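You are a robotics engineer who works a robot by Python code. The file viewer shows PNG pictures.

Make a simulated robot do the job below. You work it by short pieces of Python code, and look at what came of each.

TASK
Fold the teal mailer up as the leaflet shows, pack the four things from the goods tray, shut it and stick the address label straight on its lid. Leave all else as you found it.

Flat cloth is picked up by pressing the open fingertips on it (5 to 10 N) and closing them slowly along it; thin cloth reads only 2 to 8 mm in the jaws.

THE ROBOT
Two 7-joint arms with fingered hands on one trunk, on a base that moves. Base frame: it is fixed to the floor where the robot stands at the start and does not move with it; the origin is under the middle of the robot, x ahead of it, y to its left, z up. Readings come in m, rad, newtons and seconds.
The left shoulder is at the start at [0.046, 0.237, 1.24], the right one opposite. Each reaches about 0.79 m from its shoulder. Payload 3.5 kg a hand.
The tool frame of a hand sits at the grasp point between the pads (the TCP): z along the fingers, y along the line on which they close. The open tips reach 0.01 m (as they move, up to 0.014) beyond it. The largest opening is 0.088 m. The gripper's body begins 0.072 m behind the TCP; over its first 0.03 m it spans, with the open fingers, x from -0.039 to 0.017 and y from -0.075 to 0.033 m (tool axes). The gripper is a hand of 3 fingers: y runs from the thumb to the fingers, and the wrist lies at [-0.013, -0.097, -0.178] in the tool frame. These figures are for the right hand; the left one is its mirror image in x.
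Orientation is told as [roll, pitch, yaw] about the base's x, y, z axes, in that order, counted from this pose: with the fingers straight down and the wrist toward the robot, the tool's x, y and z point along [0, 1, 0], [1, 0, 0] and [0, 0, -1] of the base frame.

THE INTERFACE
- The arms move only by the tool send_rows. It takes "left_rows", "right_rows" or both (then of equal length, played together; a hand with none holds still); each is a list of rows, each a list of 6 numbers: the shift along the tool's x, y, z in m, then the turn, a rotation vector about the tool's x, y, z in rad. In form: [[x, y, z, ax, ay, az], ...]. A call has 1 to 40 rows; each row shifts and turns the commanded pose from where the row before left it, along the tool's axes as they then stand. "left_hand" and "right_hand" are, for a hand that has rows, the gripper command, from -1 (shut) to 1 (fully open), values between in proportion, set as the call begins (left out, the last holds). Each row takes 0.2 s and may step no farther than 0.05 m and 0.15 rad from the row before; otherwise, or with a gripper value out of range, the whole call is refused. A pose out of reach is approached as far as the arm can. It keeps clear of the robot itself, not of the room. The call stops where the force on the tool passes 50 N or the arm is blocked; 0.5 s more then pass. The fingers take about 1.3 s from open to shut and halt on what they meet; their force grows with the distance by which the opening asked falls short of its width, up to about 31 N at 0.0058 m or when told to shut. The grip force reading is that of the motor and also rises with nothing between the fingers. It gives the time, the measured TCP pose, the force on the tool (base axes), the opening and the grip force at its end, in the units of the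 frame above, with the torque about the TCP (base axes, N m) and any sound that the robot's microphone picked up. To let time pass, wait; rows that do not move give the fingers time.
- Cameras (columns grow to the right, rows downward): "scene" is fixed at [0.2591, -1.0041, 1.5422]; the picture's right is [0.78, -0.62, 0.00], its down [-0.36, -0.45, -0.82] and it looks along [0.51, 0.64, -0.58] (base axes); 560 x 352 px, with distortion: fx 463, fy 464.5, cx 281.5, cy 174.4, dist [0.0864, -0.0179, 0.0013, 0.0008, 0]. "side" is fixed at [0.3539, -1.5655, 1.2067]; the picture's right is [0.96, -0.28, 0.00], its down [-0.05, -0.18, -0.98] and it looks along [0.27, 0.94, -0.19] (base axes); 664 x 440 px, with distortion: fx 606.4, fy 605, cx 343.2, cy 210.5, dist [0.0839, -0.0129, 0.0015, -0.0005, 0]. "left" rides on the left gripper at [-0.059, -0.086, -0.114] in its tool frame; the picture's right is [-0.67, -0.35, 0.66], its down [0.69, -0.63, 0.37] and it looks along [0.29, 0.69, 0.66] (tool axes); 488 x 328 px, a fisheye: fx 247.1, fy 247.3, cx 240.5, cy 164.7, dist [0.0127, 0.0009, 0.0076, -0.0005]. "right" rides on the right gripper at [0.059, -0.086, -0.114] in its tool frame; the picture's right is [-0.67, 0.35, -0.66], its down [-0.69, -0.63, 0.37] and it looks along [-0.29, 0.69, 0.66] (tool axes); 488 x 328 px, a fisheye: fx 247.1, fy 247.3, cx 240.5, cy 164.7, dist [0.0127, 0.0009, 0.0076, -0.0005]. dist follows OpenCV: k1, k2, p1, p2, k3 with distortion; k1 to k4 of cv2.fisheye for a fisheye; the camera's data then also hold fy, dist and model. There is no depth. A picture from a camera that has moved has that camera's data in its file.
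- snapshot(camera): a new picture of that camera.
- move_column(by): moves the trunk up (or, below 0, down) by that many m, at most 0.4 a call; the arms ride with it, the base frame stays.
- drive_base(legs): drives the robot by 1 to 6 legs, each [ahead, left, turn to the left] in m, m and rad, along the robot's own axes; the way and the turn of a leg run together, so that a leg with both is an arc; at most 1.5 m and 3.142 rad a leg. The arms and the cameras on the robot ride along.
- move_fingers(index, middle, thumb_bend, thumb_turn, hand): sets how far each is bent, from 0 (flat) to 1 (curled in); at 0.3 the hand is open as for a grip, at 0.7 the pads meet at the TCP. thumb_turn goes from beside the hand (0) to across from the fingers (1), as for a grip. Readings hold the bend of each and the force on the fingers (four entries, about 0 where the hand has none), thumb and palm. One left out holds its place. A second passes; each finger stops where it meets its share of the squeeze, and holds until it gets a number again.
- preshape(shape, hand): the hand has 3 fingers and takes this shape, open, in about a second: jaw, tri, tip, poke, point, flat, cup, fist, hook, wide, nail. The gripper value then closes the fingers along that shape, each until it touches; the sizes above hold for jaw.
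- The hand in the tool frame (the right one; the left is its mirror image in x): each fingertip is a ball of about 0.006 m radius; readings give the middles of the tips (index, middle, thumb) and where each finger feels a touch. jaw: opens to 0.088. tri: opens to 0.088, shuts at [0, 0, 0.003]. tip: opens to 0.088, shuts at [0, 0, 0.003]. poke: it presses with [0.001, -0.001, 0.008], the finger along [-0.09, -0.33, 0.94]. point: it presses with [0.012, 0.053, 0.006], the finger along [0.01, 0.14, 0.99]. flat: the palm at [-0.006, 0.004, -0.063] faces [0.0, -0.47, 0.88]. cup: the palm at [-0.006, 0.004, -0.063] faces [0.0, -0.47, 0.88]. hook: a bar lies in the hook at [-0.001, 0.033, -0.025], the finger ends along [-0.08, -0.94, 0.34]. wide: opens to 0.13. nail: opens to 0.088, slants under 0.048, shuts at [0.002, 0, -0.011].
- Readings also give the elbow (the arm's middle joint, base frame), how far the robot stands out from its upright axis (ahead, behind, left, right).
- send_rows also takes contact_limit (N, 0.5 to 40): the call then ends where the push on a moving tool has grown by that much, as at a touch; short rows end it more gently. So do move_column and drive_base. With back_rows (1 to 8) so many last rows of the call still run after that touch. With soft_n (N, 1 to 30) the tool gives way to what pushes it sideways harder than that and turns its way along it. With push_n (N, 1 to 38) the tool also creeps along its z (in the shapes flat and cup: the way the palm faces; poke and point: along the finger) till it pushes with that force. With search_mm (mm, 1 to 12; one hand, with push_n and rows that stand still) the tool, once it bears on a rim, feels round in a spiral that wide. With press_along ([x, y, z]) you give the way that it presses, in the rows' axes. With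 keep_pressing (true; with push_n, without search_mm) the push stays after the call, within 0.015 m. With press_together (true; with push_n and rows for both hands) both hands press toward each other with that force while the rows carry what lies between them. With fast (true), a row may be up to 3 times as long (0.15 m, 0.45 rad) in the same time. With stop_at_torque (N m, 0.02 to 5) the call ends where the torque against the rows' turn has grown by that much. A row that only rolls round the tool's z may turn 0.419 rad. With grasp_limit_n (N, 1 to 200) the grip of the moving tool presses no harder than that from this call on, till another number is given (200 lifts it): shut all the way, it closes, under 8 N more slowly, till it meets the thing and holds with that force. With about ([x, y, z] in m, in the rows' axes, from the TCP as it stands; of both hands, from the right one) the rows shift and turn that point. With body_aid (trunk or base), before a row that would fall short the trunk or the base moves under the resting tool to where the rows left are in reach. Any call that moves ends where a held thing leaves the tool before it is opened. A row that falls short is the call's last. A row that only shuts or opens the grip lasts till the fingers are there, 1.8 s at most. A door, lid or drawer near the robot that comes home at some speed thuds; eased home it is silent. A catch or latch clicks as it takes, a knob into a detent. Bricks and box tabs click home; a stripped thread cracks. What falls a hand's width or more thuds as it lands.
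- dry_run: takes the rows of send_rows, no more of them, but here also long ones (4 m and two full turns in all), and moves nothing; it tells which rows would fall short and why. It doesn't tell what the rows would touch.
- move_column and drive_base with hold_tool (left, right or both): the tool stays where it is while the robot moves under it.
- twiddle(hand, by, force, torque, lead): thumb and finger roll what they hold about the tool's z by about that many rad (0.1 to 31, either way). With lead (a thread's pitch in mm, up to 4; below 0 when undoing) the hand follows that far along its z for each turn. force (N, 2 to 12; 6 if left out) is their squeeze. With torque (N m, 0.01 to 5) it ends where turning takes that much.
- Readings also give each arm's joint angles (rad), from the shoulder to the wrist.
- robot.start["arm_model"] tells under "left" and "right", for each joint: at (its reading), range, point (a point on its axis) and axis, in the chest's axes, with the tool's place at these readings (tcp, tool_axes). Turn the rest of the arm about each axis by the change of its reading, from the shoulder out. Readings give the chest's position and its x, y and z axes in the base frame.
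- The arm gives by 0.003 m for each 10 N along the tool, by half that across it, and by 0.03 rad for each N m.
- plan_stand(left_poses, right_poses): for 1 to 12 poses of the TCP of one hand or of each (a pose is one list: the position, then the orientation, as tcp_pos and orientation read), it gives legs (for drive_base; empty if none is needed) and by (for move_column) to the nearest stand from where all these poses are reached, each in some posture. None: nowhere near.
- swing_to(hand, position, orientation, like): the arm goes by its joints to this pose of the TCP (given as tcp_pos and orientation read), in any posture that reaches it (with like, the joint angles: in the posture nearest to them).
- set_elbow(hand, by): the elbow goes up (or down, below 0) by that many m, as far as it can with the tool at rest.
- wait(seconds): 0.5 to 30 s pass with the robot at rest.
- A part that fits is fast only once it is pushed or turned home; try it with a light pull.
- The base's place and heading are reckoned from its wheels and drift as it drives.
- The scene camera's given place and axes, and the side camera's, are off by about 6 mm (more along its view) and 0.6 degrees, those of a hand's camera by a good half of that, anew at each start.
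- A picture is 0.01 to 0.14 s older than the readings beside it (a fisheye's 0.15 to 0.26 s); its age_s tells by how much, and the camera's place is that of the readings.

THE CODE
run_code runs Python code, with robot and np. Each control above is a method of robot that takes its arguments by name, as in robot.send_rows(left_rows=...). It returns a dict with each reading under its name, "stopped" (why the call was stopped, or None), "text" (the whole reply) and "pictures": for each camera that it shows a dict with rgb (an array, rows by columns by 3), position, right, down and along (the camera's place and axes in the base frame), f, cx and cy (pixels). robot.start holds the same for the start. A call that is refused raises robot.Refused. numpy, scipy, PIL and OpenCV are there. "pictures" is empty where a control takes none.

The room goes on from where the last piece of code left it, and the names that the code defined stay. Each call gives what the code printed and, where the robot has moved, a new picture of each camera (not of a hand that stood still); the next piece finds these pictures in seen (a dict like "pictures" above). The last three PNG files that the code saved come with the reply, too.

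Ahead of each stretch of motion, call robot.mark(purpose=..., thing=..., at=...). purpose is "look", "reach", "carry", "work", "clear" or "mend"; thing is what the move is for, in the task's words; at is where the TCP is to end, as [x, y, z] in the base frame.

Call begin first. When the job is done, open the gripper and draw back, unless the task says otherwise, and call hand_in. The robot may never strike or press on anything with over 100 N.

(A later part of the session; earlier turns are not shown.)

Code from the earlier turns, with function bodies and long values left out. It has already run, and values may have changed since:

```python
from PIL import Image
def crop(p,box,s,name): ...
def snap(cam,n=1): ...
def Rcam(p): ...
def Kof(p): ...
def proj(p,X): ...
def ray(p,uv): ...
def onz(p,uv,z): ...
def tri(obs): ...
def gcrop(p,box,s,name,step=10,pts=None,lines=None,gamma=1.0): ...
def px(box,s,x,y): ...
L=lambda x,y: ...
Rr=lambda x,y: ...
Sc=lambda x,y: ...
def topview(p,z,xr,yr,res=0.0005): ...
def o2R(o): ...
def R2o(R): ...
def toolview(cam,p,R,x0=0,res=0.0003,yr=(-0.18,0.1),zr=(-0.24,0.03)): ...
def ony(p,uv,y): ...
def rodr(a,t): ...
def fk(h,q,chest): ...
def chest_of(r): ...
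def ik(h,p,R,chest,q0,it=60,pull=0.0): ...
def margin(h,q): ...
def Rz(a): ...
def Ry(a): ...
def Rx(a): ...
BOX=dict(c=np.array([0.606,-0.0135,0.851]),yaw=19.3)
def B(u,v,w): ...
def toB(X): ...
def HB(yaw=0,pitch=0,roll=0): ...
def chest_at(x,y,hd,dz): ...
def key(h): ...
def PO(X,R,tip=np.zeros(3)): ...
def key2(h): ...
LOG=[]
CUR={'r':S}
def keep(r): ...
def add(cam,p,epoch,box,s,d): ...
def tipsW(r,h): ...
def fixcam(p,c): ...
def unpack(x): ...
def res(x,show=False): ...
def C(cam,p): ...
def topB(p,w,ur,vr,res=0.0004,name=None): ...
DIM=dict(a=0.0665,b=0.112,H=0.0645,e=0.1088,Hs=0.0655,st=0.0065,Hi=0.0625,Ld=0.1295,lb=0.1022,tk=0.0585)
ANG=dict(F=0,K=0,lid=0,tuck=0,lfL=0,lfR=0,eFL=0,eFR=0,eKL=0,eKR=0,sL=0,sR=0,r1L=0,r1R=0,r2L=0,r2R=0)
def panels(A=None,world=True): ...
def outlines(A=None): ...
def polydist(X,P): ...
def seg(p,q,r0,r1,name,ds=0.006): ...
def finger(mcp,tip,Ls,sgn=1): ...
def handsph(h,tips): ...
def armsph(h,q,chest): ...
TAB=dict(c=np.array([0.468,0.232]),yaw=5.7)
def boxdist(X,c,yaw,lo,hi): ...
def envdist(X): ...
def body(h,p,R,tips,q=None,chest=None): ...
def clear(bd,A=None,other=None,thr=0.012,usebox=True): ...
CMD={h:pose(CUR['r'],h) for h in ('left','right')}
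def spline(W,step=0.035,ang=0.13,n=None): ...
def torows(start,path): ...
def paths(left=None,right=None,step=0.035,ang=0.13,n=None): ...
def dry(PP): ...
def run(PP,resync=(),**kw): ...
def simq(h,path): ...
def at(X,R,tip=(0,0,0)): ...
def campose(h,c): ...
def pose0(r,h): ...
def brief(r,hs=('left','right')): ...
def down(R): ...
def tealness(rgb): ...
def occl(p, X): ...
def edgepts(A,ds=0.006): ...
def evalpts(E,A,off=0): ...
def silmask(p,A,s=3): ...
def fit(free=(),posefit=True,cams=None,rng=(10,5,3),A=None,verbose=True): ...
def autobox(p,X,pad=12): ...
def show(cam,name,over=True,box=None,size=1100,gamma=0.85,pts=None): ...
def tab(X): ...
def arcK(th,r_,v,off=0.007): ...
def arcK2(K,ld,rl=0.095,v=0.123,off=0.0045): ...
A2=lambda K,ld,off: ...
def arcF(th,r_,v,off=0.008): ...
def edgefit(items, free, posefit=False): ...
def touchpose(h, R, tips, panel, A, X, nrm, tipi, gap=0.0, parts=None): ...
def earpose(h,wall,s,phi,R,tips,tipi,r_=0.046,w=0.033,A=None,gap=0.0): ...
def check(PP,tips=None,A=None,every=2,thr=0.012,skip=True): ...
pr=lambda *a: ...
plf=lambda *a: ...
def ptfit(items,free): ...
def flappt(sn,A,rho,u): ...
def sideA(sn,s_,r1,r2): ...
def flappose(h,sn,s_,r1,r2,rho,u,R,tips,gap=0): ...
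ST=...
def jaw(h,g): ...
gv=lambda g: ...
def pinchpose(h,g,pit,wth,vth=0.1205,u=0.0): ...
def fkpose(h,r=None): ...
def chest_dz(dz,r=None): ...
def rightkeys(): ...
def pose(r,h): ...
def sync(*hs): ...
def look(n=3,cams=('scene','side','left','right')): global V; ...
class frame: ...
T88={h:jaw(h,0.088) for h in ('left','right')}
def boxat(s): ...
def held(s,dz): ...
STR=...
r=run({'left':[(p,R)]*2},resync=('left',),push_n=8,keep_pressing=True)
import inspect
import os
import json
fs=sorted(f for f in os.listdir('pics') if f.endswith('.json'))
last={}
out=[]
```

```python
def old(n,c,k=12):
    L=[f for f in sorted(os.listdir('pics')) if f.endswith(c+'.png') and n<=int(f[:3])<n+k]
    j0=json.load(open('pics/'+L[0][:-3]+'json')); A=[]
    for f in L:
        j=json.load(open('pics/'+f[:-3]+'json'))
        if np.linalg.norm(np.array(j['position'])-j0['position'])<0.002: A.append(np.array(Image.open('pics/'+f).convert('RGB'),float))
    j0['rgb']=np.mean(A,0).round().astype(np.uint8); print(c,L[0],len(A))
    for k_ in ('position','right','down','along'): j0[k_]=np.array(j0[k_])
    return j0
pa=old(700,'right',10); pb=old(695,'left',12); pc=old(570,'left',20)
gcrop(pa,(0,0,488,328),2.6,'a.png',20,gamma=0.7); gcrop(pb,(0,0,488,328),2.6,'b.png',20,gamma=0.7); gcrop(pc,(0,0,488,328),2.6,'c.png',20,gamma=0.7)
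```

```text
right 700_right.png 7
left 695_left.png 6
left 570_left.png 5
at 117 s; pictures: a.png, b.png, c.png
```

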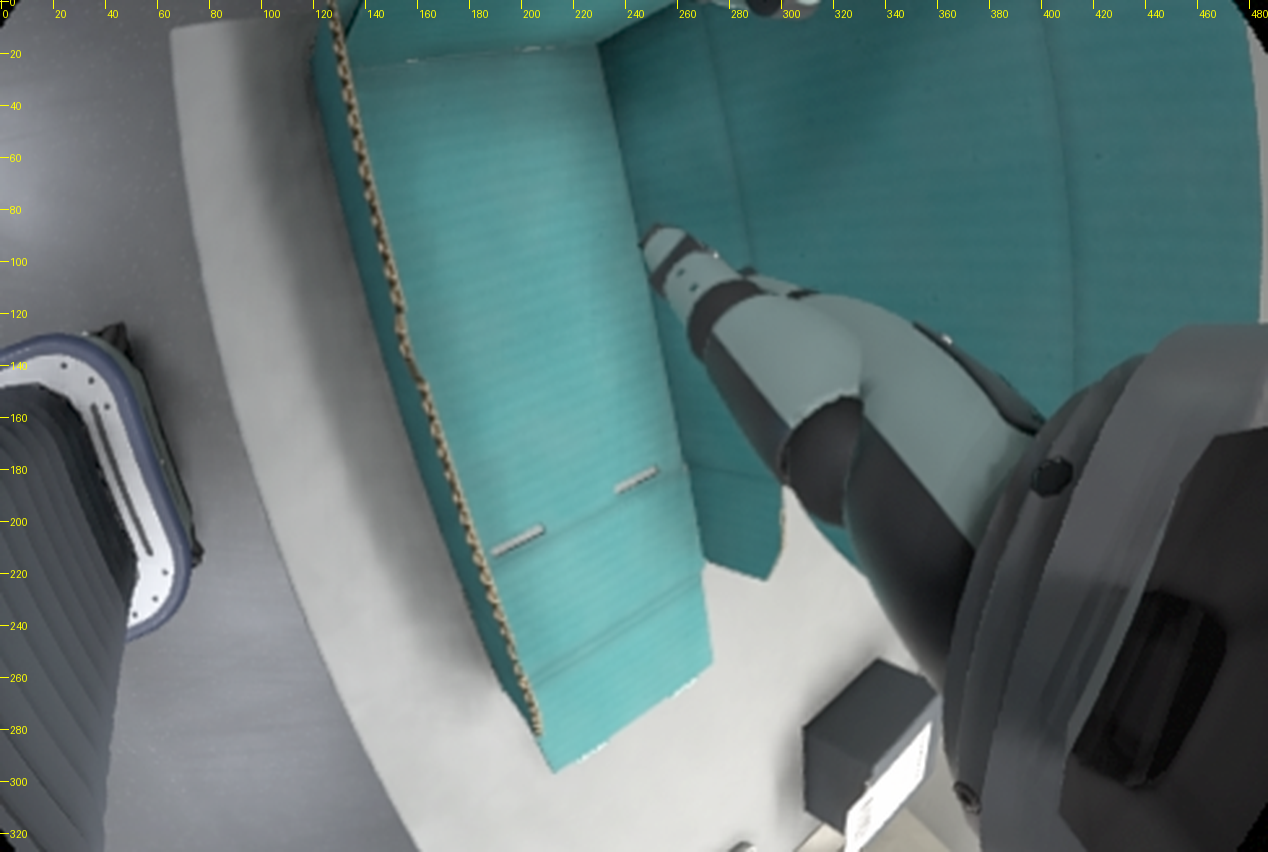

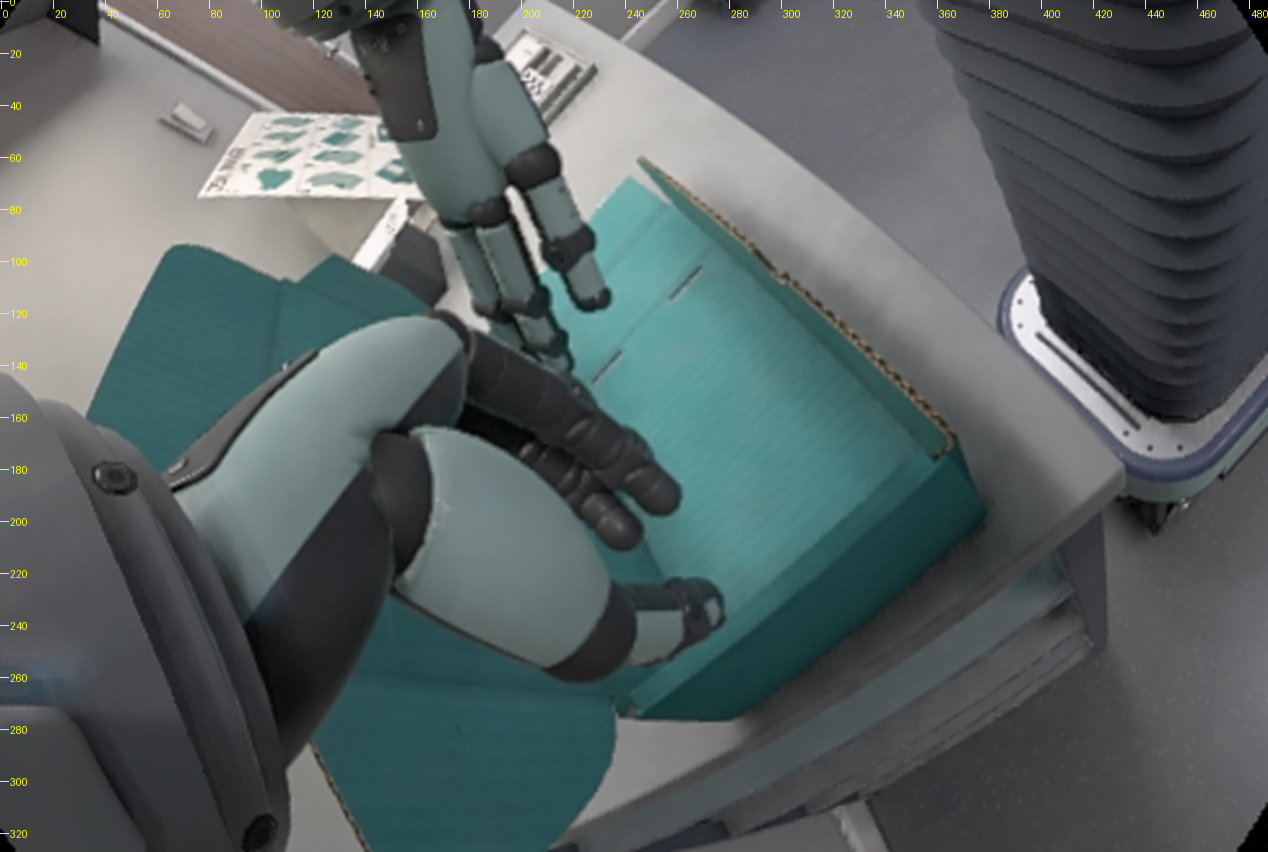

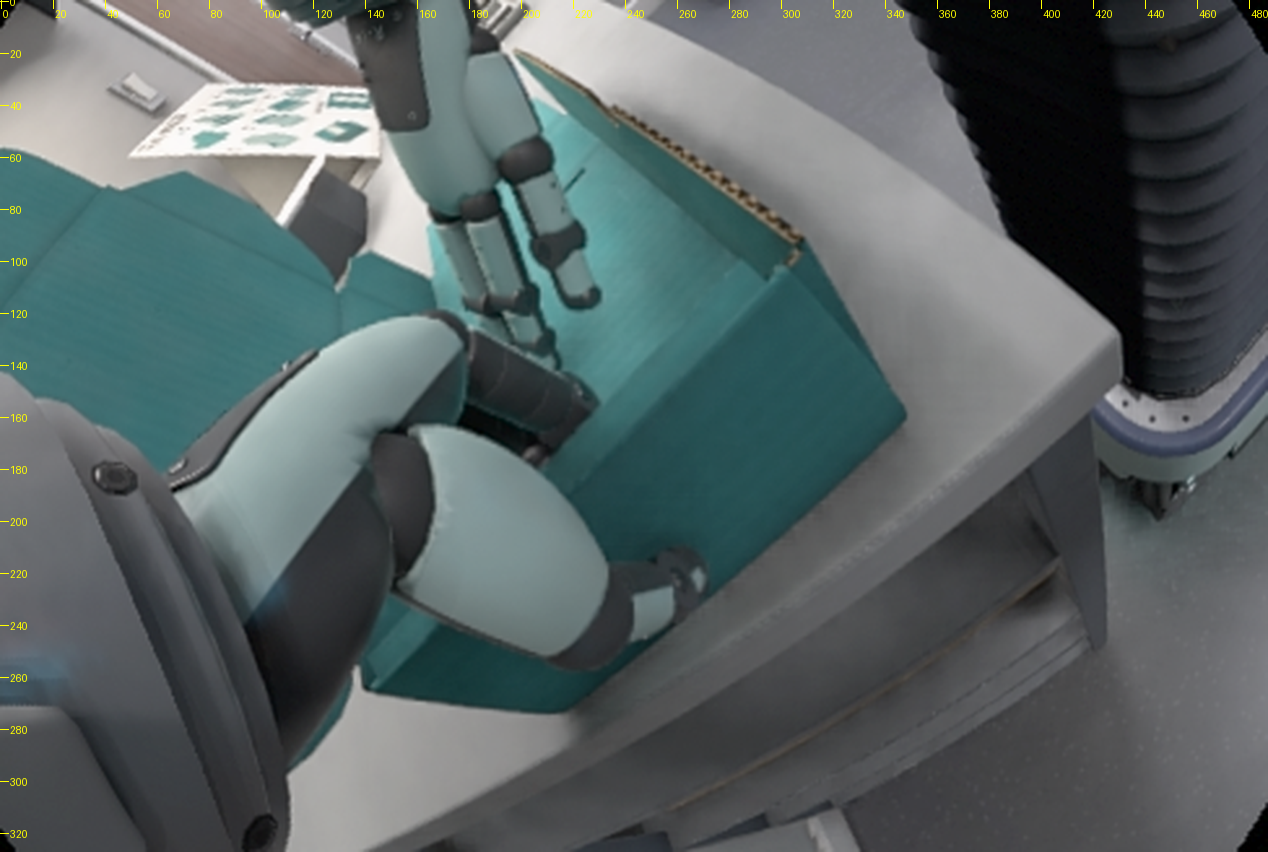

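```python
gcrop(pa,(115,0,255,50),9,'a.png',10,gamma=0.6); gcrop(pa,(170,160,280,230),11,'b.png',10,gamma=0.7); gcrop(pb,(225,150,385,290),7,'c.png',10,gamma=0.7)
```

```text
at 117 s; pictures: a.png, b.png, c.png
```

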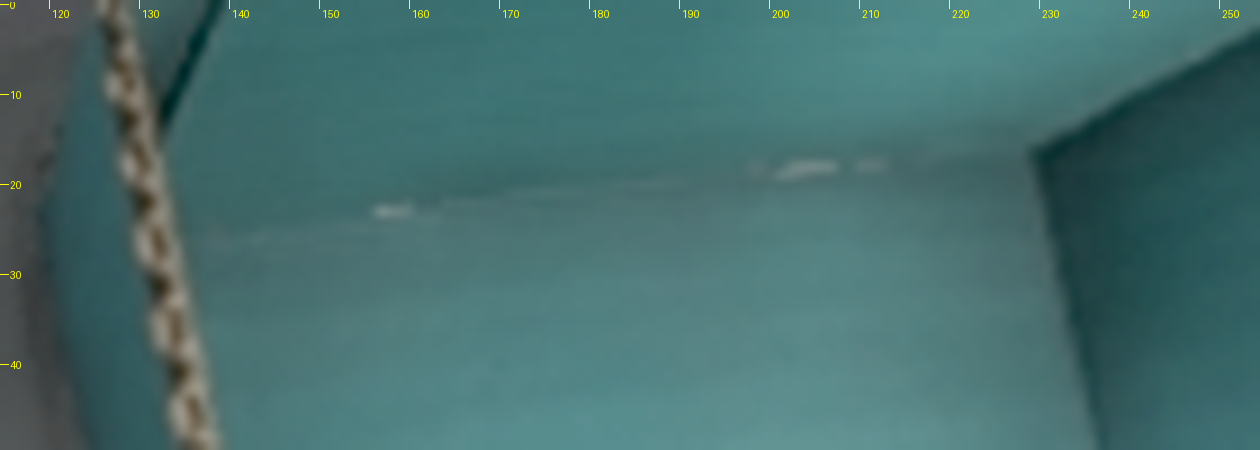

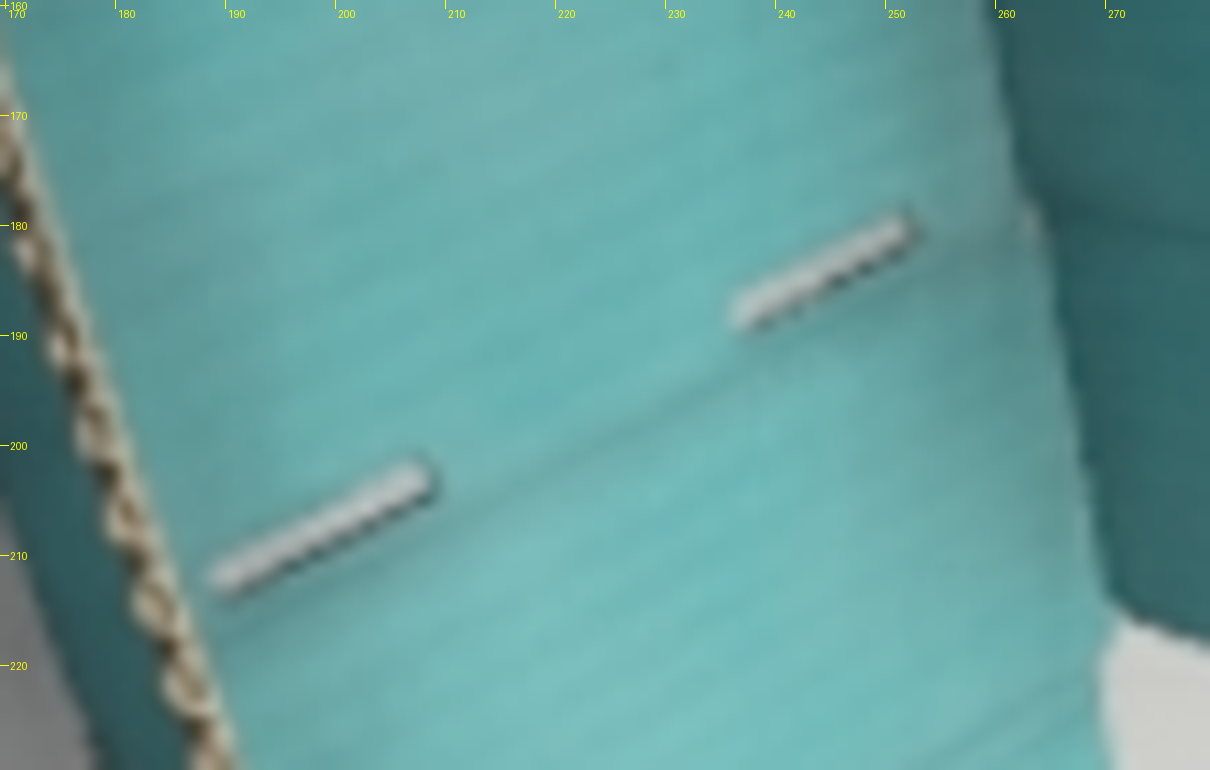

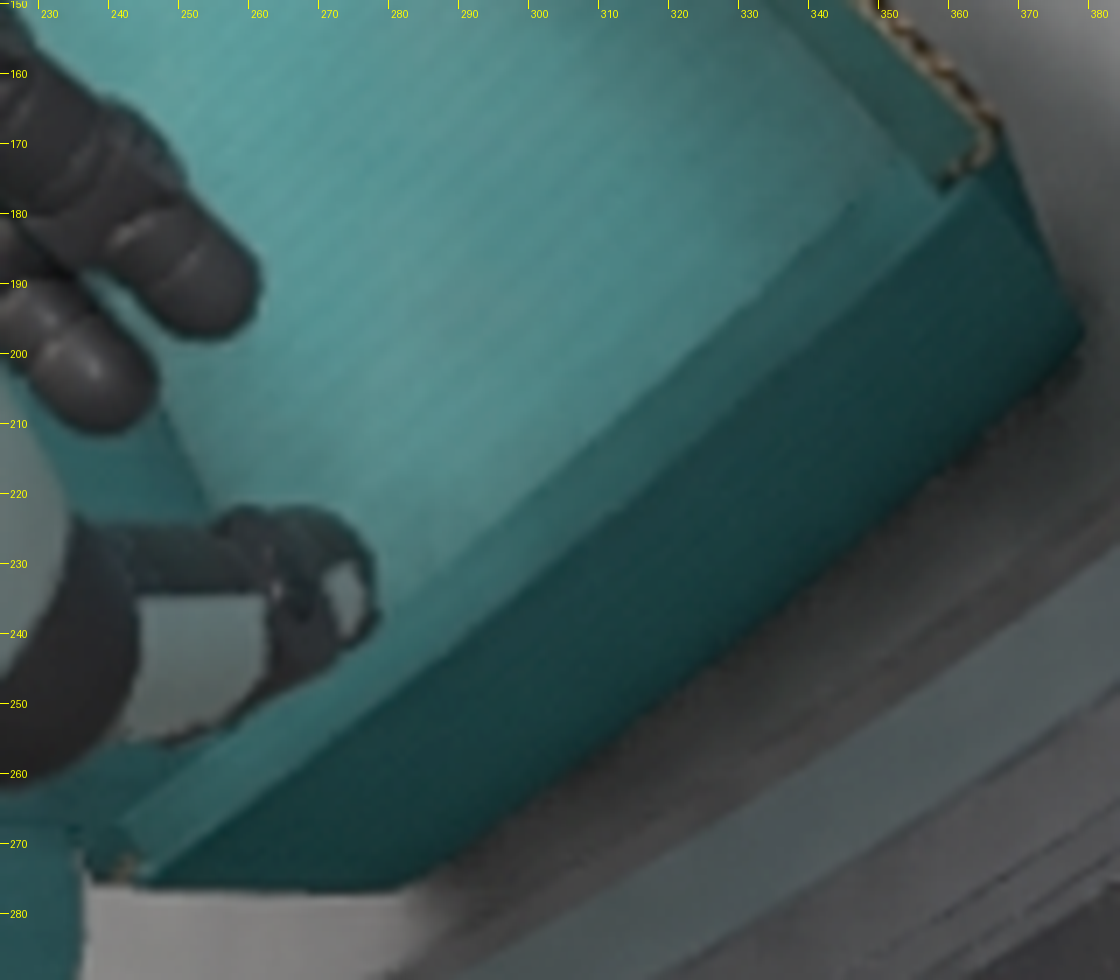

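```python
import re
print([ (i,m) for i,l in enumerate(LOG) for m in re.findall(r'.*(?:click|sound|heard|thud|hear).*',l['text'])])
pa=old(506,'left',12); pb=old(521,'left',12); pc=old(538,'left',12)
gcrop(pa,(0,0,488,328),2.4,'a.png',20,gamma=0.7); gcrop(pb,(0,0,488,328),2.4,'b.png',20,gamma=0.7); gcrop(old(749,'right',12),(0,0,488,328),2.4,'c.png',20,gamma=0.7)
```

```text
[]
left 506_left.png 4
left 521_left.png 4
left 538_left.png 4
right 749_right.png 4
at 117 s; pictures: a.png, b.png, c.png
```

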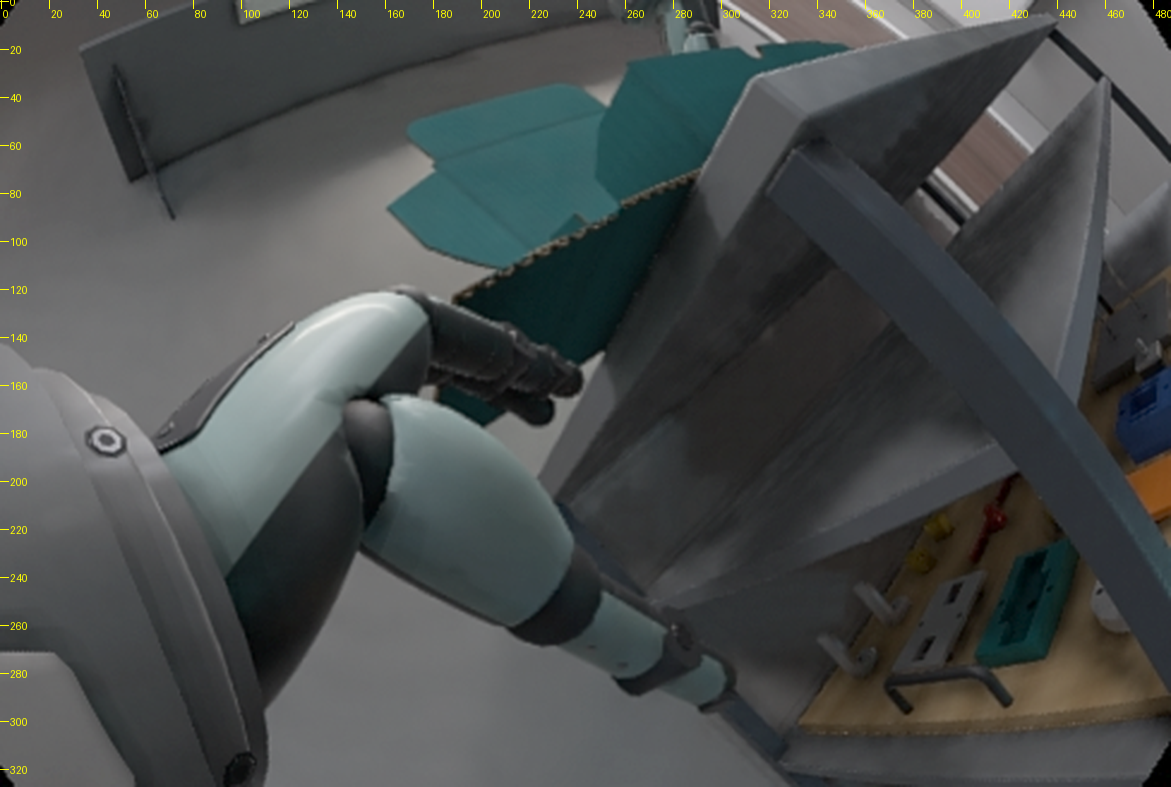

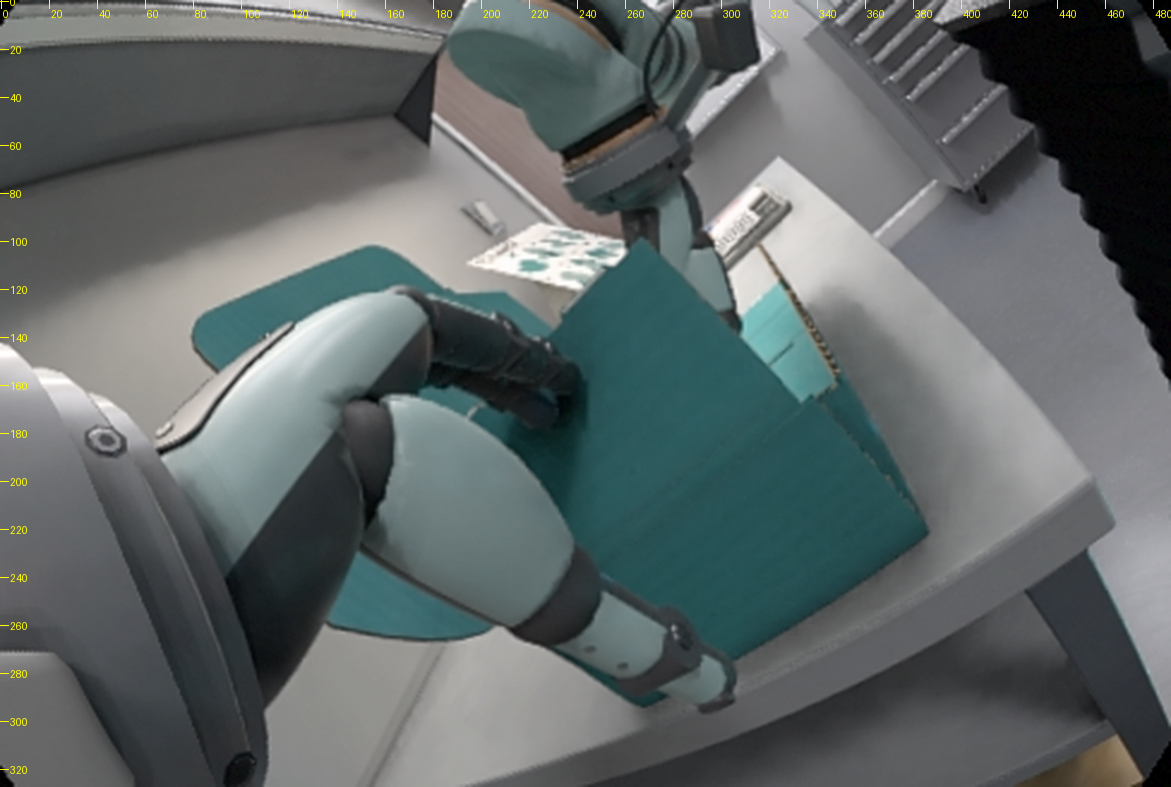

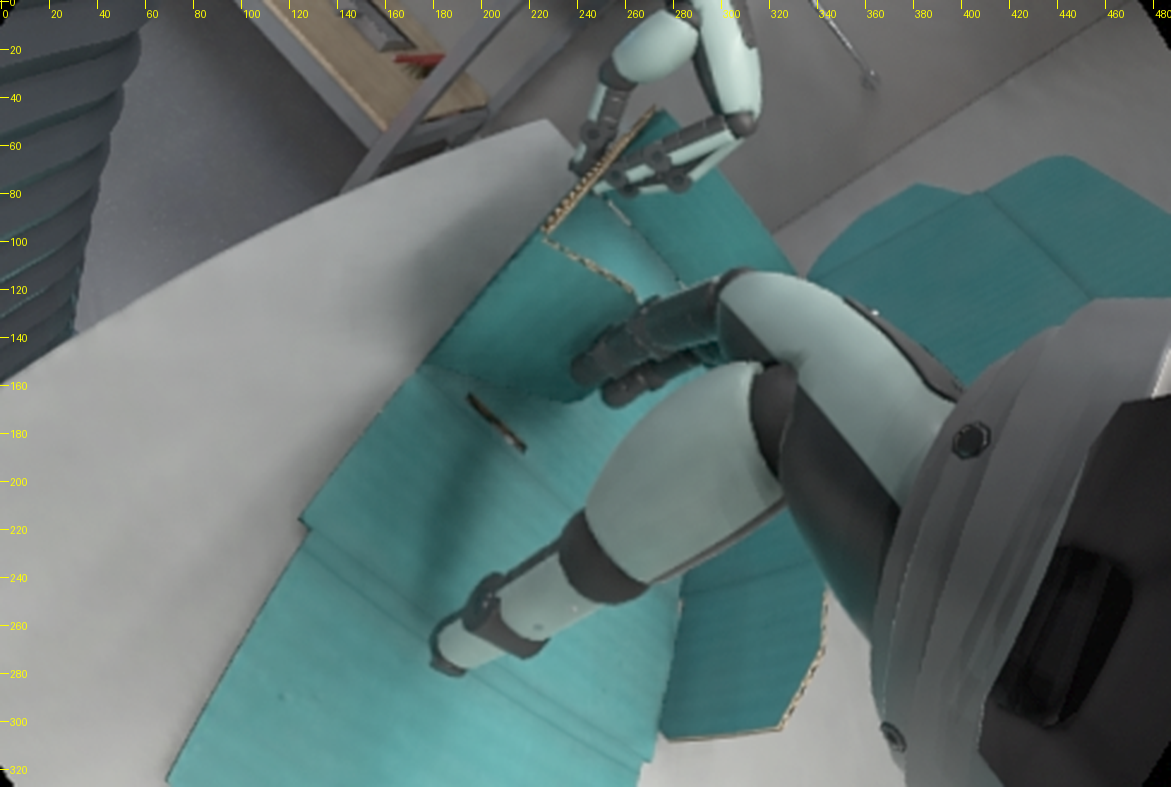

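```python
gcrop(old(749,'right',12),(215,35,345,135),9,'a.png',10,gamma=0.7); gcrop(old(720,'right',12),(0,0,488,328),2.4,'b.png',20,gamma=0.7); gcrop(old(764,'right',12),(0,0,488,328),2.4,'c.png',20,gamma=0.7)
```

```text
right 749_right.png 4
right 720_right.png 4
right 764_right.png 5
at 117 s; pictures: a.png, b.png, c.png
```

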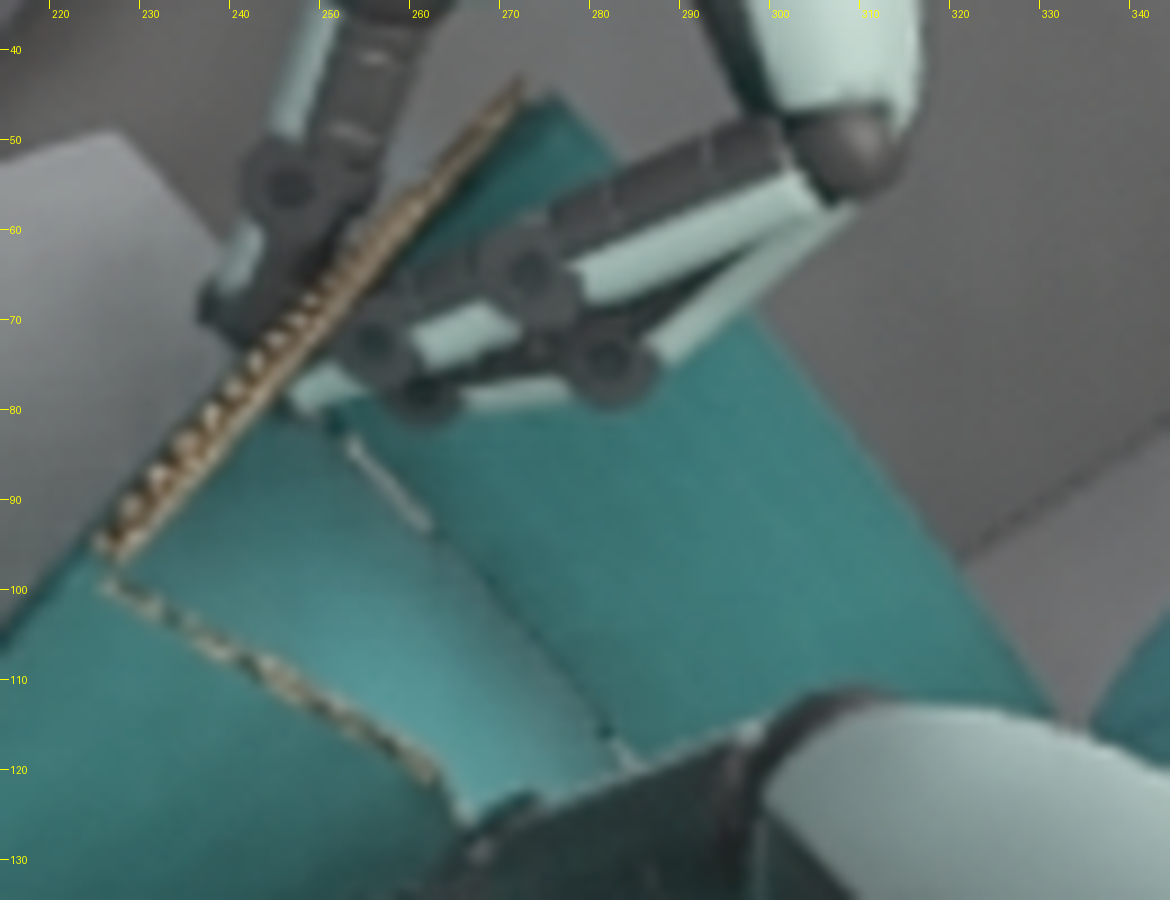

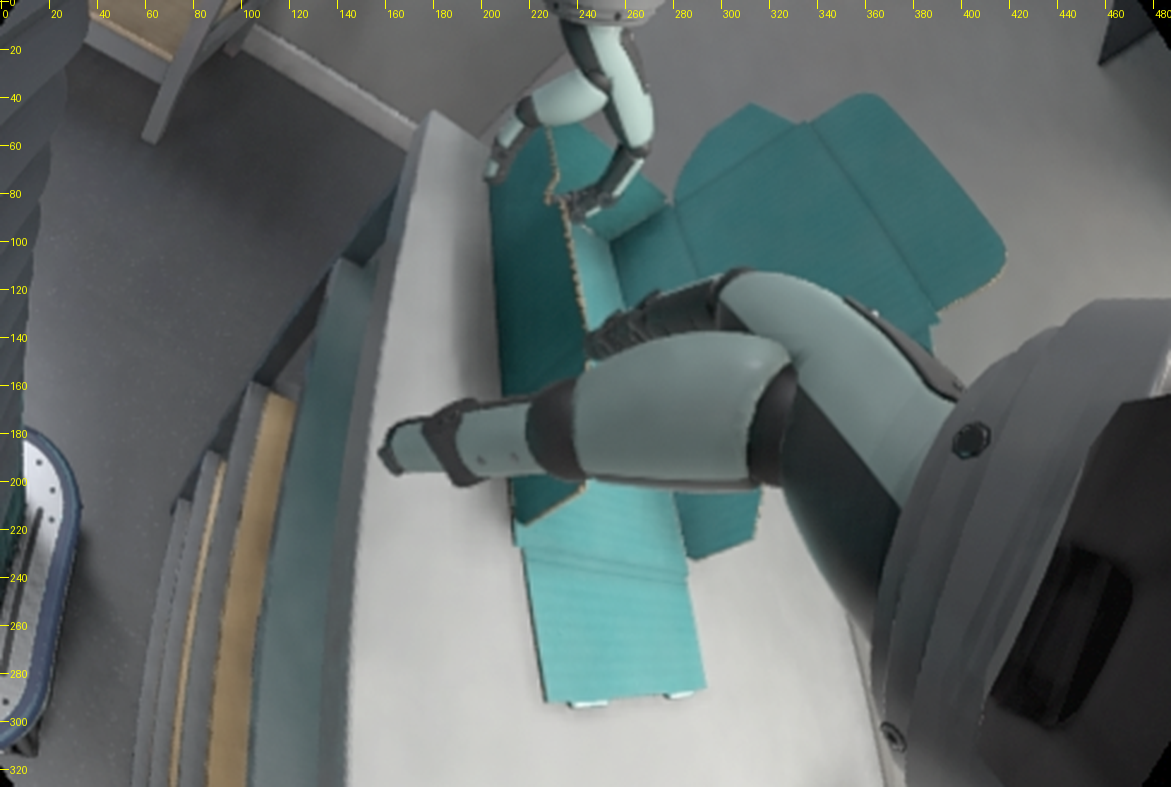

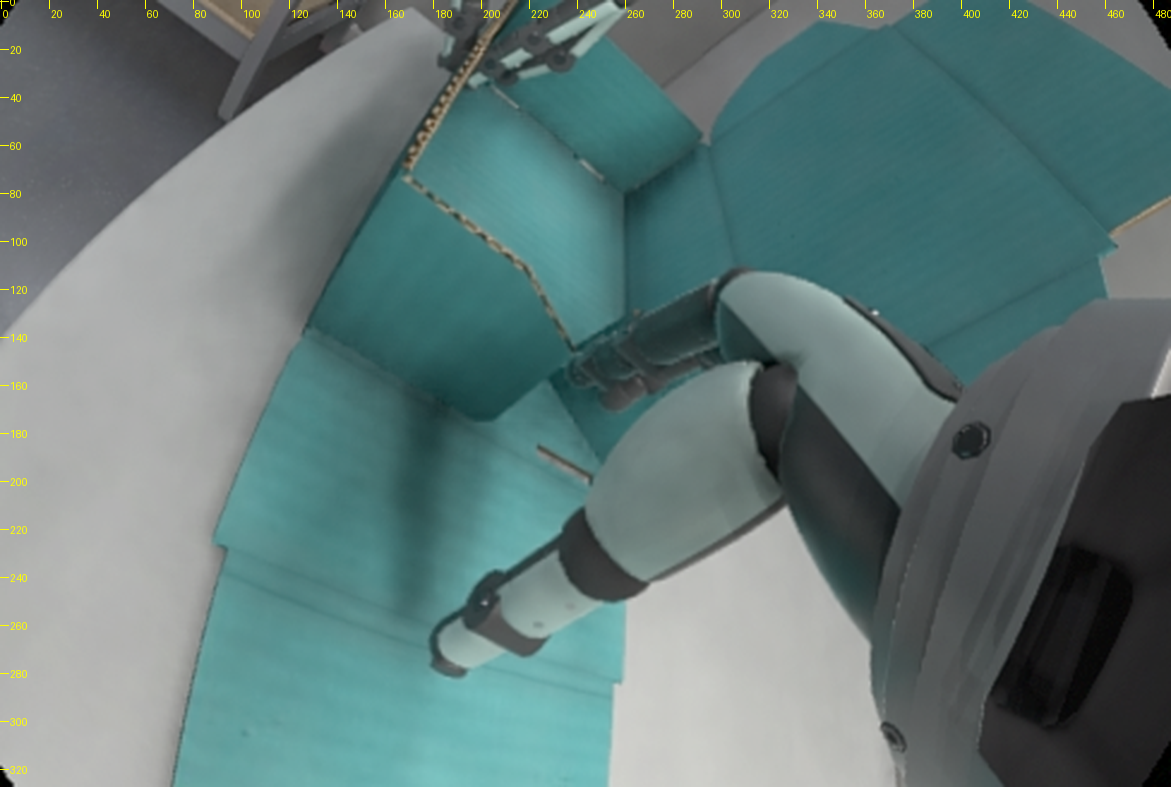

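```python
a=gcrop(old(521,'left',12),(180,85,280,185),6,'a.png',10,gamma=0.7); b=gcrop(old(720,'right',12),(215,265,305,310),7,'b.png',10,gamma=0.8); c=gcrop(old(764,'right',12),(190,10,300,100),8,'c.png',10,gamma=0.7)
im=Image.new('RGB',(1240,600)); im.paste(a,(0,0)); im.paste(b,(605,0)); im.save('a.png')
gcrop(old(538,'left',12),(0,0,488,328),2.4,'b.png',20,gamma=0.7)
```

```text
left 521_left.png 4
right 720_right.png 4
right 764_right.png 5
left 538_left.png 4
at 117 s; pictures: c.png, a.png, b.png
```

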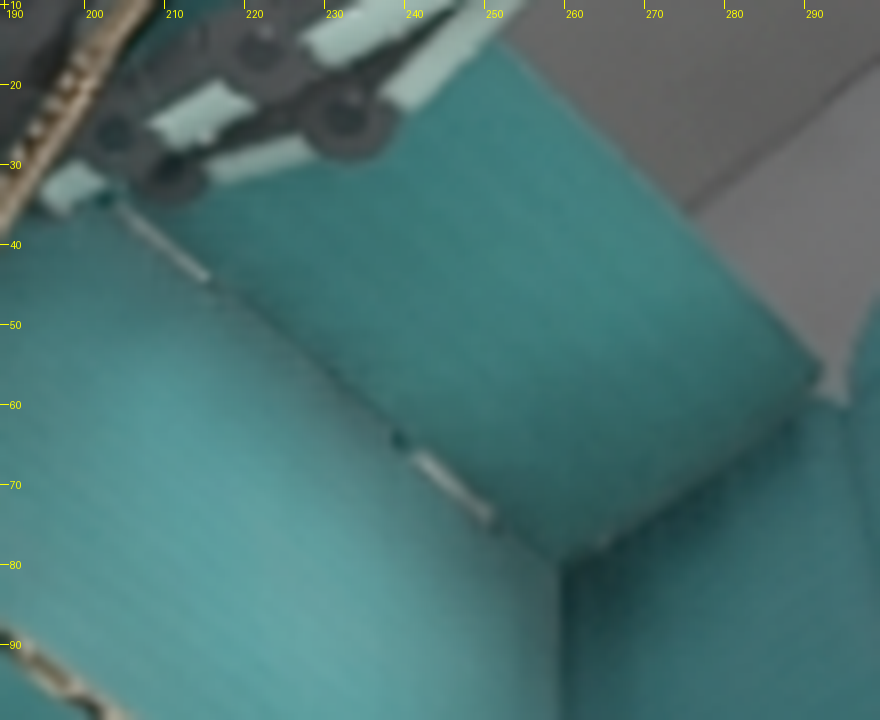

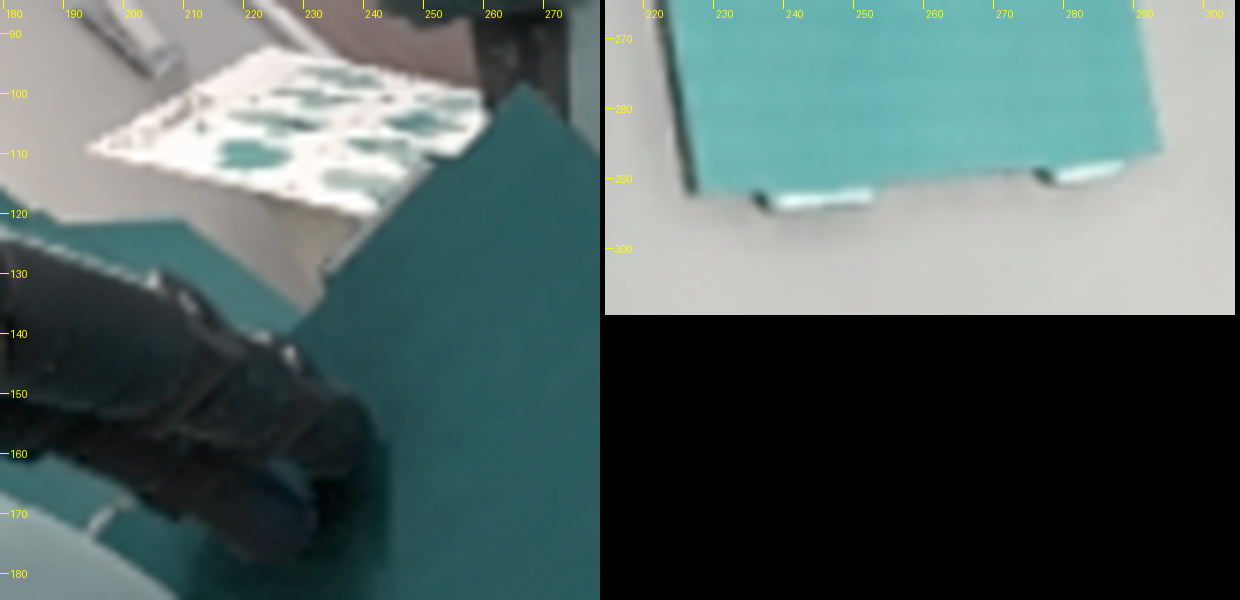

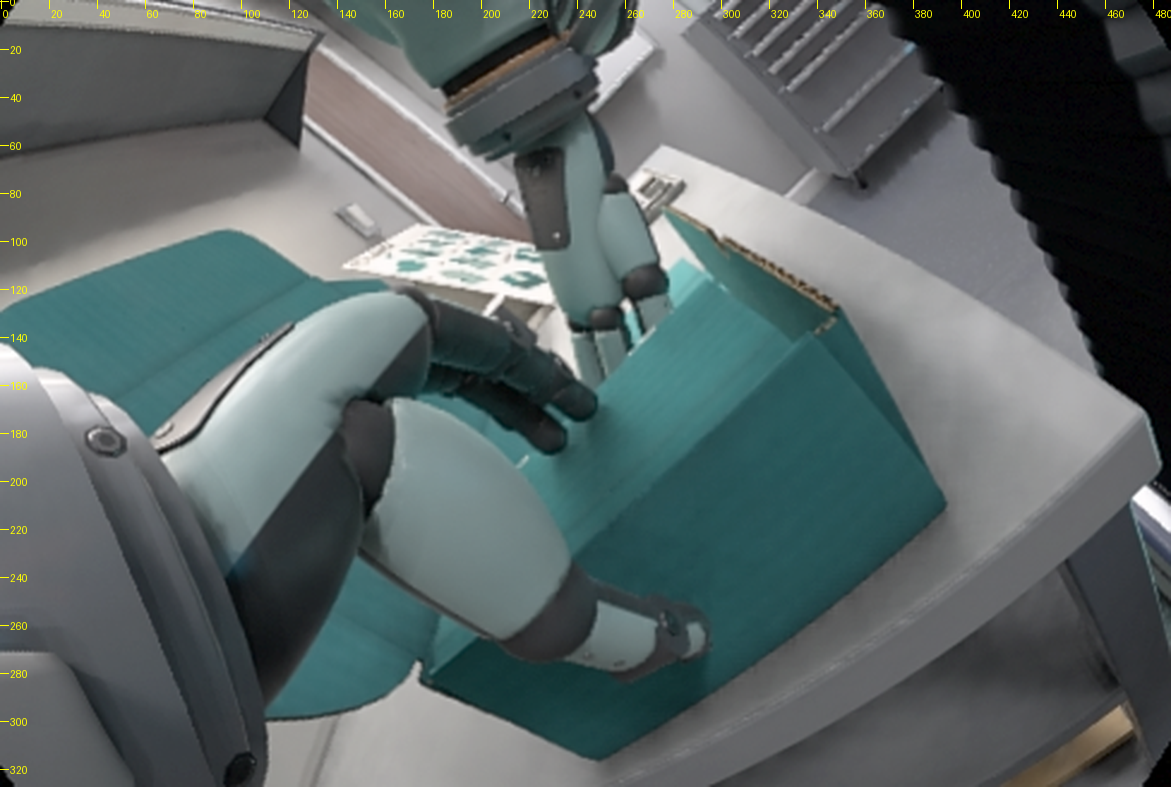

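```python
print('ST',ST); print('STR',STR); print('TAB',TAB); print('T88',T88)
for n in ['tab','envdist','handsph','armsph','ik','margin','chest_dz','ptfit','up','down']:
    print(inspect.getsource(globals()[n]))
print(robot.dry_run(left_rows=[[0]*6],right_rows=[[0]*6])['text'])
r=CUR['r']
for h in ('left','right'): print(h,'tips',tipsW(r,h).round(4).tolist(),'CMD tips',(CMD[h][0]+np.array(r[h+'_fingertips'])@CMD[h][1].T).round(4).tolist())
```

```text
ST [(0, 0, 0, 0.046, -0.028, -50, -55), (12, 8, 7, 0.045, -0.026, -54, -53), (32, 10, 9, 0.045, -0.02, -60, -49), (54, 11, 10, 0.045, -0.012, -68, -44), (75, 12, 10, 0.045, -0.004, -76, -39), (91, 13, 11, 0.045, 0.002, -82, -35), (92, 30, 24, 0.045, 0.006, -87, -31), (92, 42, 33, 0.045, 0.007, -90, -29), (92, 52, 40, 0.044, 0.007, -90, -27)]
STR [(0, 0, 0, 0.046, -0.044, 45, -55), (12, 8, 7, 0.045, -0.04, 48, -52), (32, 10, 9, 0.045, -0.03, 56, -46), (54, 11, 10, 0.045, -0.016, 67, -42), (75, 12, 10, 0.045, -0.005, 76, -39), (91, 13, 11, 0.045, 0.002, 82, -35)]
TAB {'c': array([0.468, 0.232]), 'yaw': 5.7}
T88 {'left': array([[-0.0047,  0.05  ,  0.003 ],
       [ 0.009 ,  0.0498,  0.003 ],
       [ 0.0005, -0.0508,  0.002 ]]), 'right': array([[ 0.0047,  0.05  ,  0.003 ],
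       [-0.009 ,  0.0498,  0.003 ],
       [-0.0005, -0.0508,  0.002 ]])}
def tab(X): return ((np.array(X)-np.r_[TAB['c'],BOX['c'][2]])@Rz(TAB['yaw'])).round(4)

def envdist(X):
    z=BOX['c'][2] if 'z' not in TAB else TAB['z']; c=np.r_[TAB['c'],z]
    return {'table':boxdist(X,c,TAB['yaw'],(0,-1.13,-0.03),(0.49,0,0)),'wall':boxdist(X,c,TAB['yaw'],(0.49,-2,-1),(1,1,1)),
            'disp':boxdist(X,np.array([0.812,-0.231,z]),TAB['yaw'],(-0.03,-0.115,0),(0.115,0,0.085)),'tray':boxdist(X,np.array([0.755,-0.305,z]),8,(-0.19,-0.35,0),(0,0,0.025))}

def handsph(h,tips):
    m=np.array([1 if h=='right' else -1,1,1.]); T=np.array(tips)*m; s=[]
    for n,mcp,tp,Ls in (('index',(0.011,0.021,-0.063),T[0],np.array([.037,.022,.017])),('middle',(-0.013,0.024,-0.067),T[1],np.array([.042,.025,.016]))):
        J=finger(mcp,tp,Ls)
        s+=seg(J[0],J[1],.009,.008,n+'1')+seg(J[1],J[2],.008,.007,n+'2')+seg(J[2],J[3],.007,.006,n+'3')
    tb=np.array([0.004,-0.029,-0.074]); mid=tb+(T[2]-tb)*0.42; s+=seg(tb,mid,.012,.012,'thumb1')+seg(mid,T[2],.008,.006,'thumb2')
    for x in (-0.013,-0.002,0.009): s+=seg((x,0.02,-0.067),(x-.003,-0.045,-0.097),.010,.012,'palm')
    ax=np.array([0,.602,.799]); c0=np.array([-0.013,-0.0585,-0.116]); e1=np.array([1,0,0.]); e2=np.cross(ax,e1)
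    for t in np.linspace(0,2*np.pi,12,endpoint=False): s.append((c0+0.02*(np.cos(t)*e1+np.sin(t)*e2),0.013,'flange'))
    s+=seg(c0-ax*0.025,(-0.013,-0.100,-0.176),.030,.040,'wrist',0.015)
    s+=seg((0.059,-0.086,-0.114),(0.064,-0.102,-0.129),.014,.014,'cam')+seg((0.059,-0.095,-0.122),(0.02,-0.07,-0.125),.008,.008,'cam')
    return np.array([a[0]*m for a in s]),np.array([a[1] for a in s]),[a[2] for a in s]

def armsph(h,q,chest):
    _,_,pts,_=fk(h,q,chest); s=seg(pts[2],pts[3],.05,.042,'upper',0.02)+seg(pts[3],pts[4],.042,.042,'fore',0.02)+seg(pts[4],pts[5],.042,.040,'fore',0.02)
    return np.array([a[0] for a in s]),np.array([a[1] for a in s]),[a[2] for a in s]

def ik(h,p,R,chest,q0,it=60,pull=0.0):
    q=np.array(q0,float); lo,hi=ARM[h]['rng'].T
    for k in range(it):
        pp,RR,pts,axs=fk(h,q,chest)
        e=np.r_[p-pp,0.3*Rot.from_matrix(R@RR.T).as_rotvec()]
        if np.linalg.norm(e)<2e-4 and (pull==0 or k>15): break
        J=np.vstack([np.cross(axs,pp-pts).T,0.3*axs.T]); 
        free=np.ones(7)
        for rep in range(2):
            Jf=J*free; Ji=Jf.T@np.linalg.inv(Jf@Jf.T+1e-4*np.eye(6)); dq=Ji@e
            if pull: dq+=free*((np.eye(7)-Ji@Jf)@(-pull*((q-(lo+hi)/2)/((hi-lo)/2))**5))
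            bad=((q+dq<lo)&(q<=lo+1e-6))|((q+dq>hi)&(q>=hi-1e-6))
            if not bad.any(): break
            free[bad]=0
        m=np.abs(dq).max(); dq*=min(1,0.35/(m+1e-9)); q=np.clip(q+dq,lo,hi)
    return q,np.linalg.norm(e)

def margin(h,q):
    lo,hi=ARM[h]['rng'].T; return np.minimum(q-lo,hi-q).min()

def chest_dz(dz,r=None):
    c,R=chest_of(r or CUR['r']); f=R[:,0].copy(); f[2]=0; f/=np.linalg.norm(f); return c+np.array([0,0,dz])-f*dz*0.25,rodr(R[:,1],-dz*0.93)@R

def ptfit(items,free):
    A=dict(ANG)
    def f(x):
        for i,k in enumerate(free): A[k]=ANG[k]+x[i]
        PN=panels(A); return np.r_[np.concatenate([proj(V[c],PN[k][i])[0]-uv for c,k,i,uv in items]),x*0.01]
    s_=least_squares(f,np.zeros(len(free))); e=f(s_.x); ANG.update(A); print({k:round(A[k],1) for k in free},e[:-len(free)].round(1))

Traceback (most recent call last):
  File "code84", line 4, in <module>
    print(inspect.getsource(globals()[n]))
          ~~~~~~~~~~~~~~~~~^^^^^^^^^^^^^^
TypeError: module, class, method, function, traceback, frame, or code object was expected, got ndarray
at 117 s; pictures: none, as the robot has not moved
```

```python
print(robot.dry_run(left_rows=[[0]*6],right_rows=[[0]*6])['text'])
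r=CUR['r']
for h in ('left','right'): print(h,'tips',tipsW(r,h).round(4).tolist(),'CMD tips',(CMD[h][0]+np.array(r[h+'_fingertips'])@CMD[h][1].T).round(4).tolist())
_panels=panels
def tiltX(X,th):
    P=np.array([DIM['a'],0,0]); return (np.array(X,float)-P)@Ry(th).T+P
def panels(A=None,world=True):
    th={**ANG,**(A or {})}.get('tilt',0); out={k:tiltX(v,th) for k,v in _panels(A,False).items()}
    if world: out={k:v@Rz(BOX['yaw']).T+BOX['c'] for k,v in out.items()}
    return out
ANG['tilt']=0
print(tiltX([-0.0665,0,0.04],15))
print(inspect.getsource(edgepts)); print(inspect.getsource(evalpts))
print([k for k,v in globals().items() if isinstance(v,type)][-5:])
ANG.update(sL=86,r1L=65,r2L=70)
look(4)
show('scene','a.png',True,(70,40,215,215),900); show('side','b.png',True,(215,130,320,260),900); show('left','c.png',True,(0,0,488,328),1200)
```

```text
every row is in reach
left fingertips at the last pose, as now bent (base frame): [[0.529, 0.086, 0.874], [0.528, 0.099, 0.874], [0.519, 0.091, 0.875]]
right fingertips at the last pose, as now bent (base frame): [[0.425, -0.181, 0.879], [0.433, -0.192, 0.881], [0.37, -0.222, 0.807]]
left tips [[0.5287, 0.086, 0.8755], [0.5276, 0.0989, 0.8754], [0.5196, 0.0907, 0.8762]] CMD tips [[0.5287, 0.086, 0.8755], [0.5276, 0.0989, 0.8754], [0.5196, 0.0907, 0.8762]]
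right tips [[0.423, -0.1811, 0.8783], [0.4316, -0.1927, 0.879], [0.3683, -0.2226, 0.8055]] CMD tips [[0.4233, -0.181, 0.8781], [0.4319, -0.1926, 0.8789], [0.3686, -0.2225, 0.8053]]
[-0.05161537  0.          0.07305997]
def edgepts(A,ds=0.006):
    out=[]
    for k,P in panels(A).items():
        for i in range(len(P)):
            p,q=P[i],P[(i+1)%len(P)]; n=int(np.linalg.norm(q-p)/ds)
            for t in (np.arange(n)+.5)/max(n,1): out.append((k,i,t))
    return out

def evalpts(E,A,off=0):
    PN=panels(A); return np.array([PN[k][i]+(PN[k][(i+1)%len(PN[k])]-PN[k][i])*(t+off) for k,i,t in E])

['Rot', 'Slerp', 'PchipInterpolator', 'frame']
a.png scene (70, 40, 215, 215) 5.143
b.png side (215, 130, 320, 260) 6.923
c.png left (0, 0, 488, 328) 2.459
at 117 s; pictures: scene, side, a.png, b.png, c.png
```

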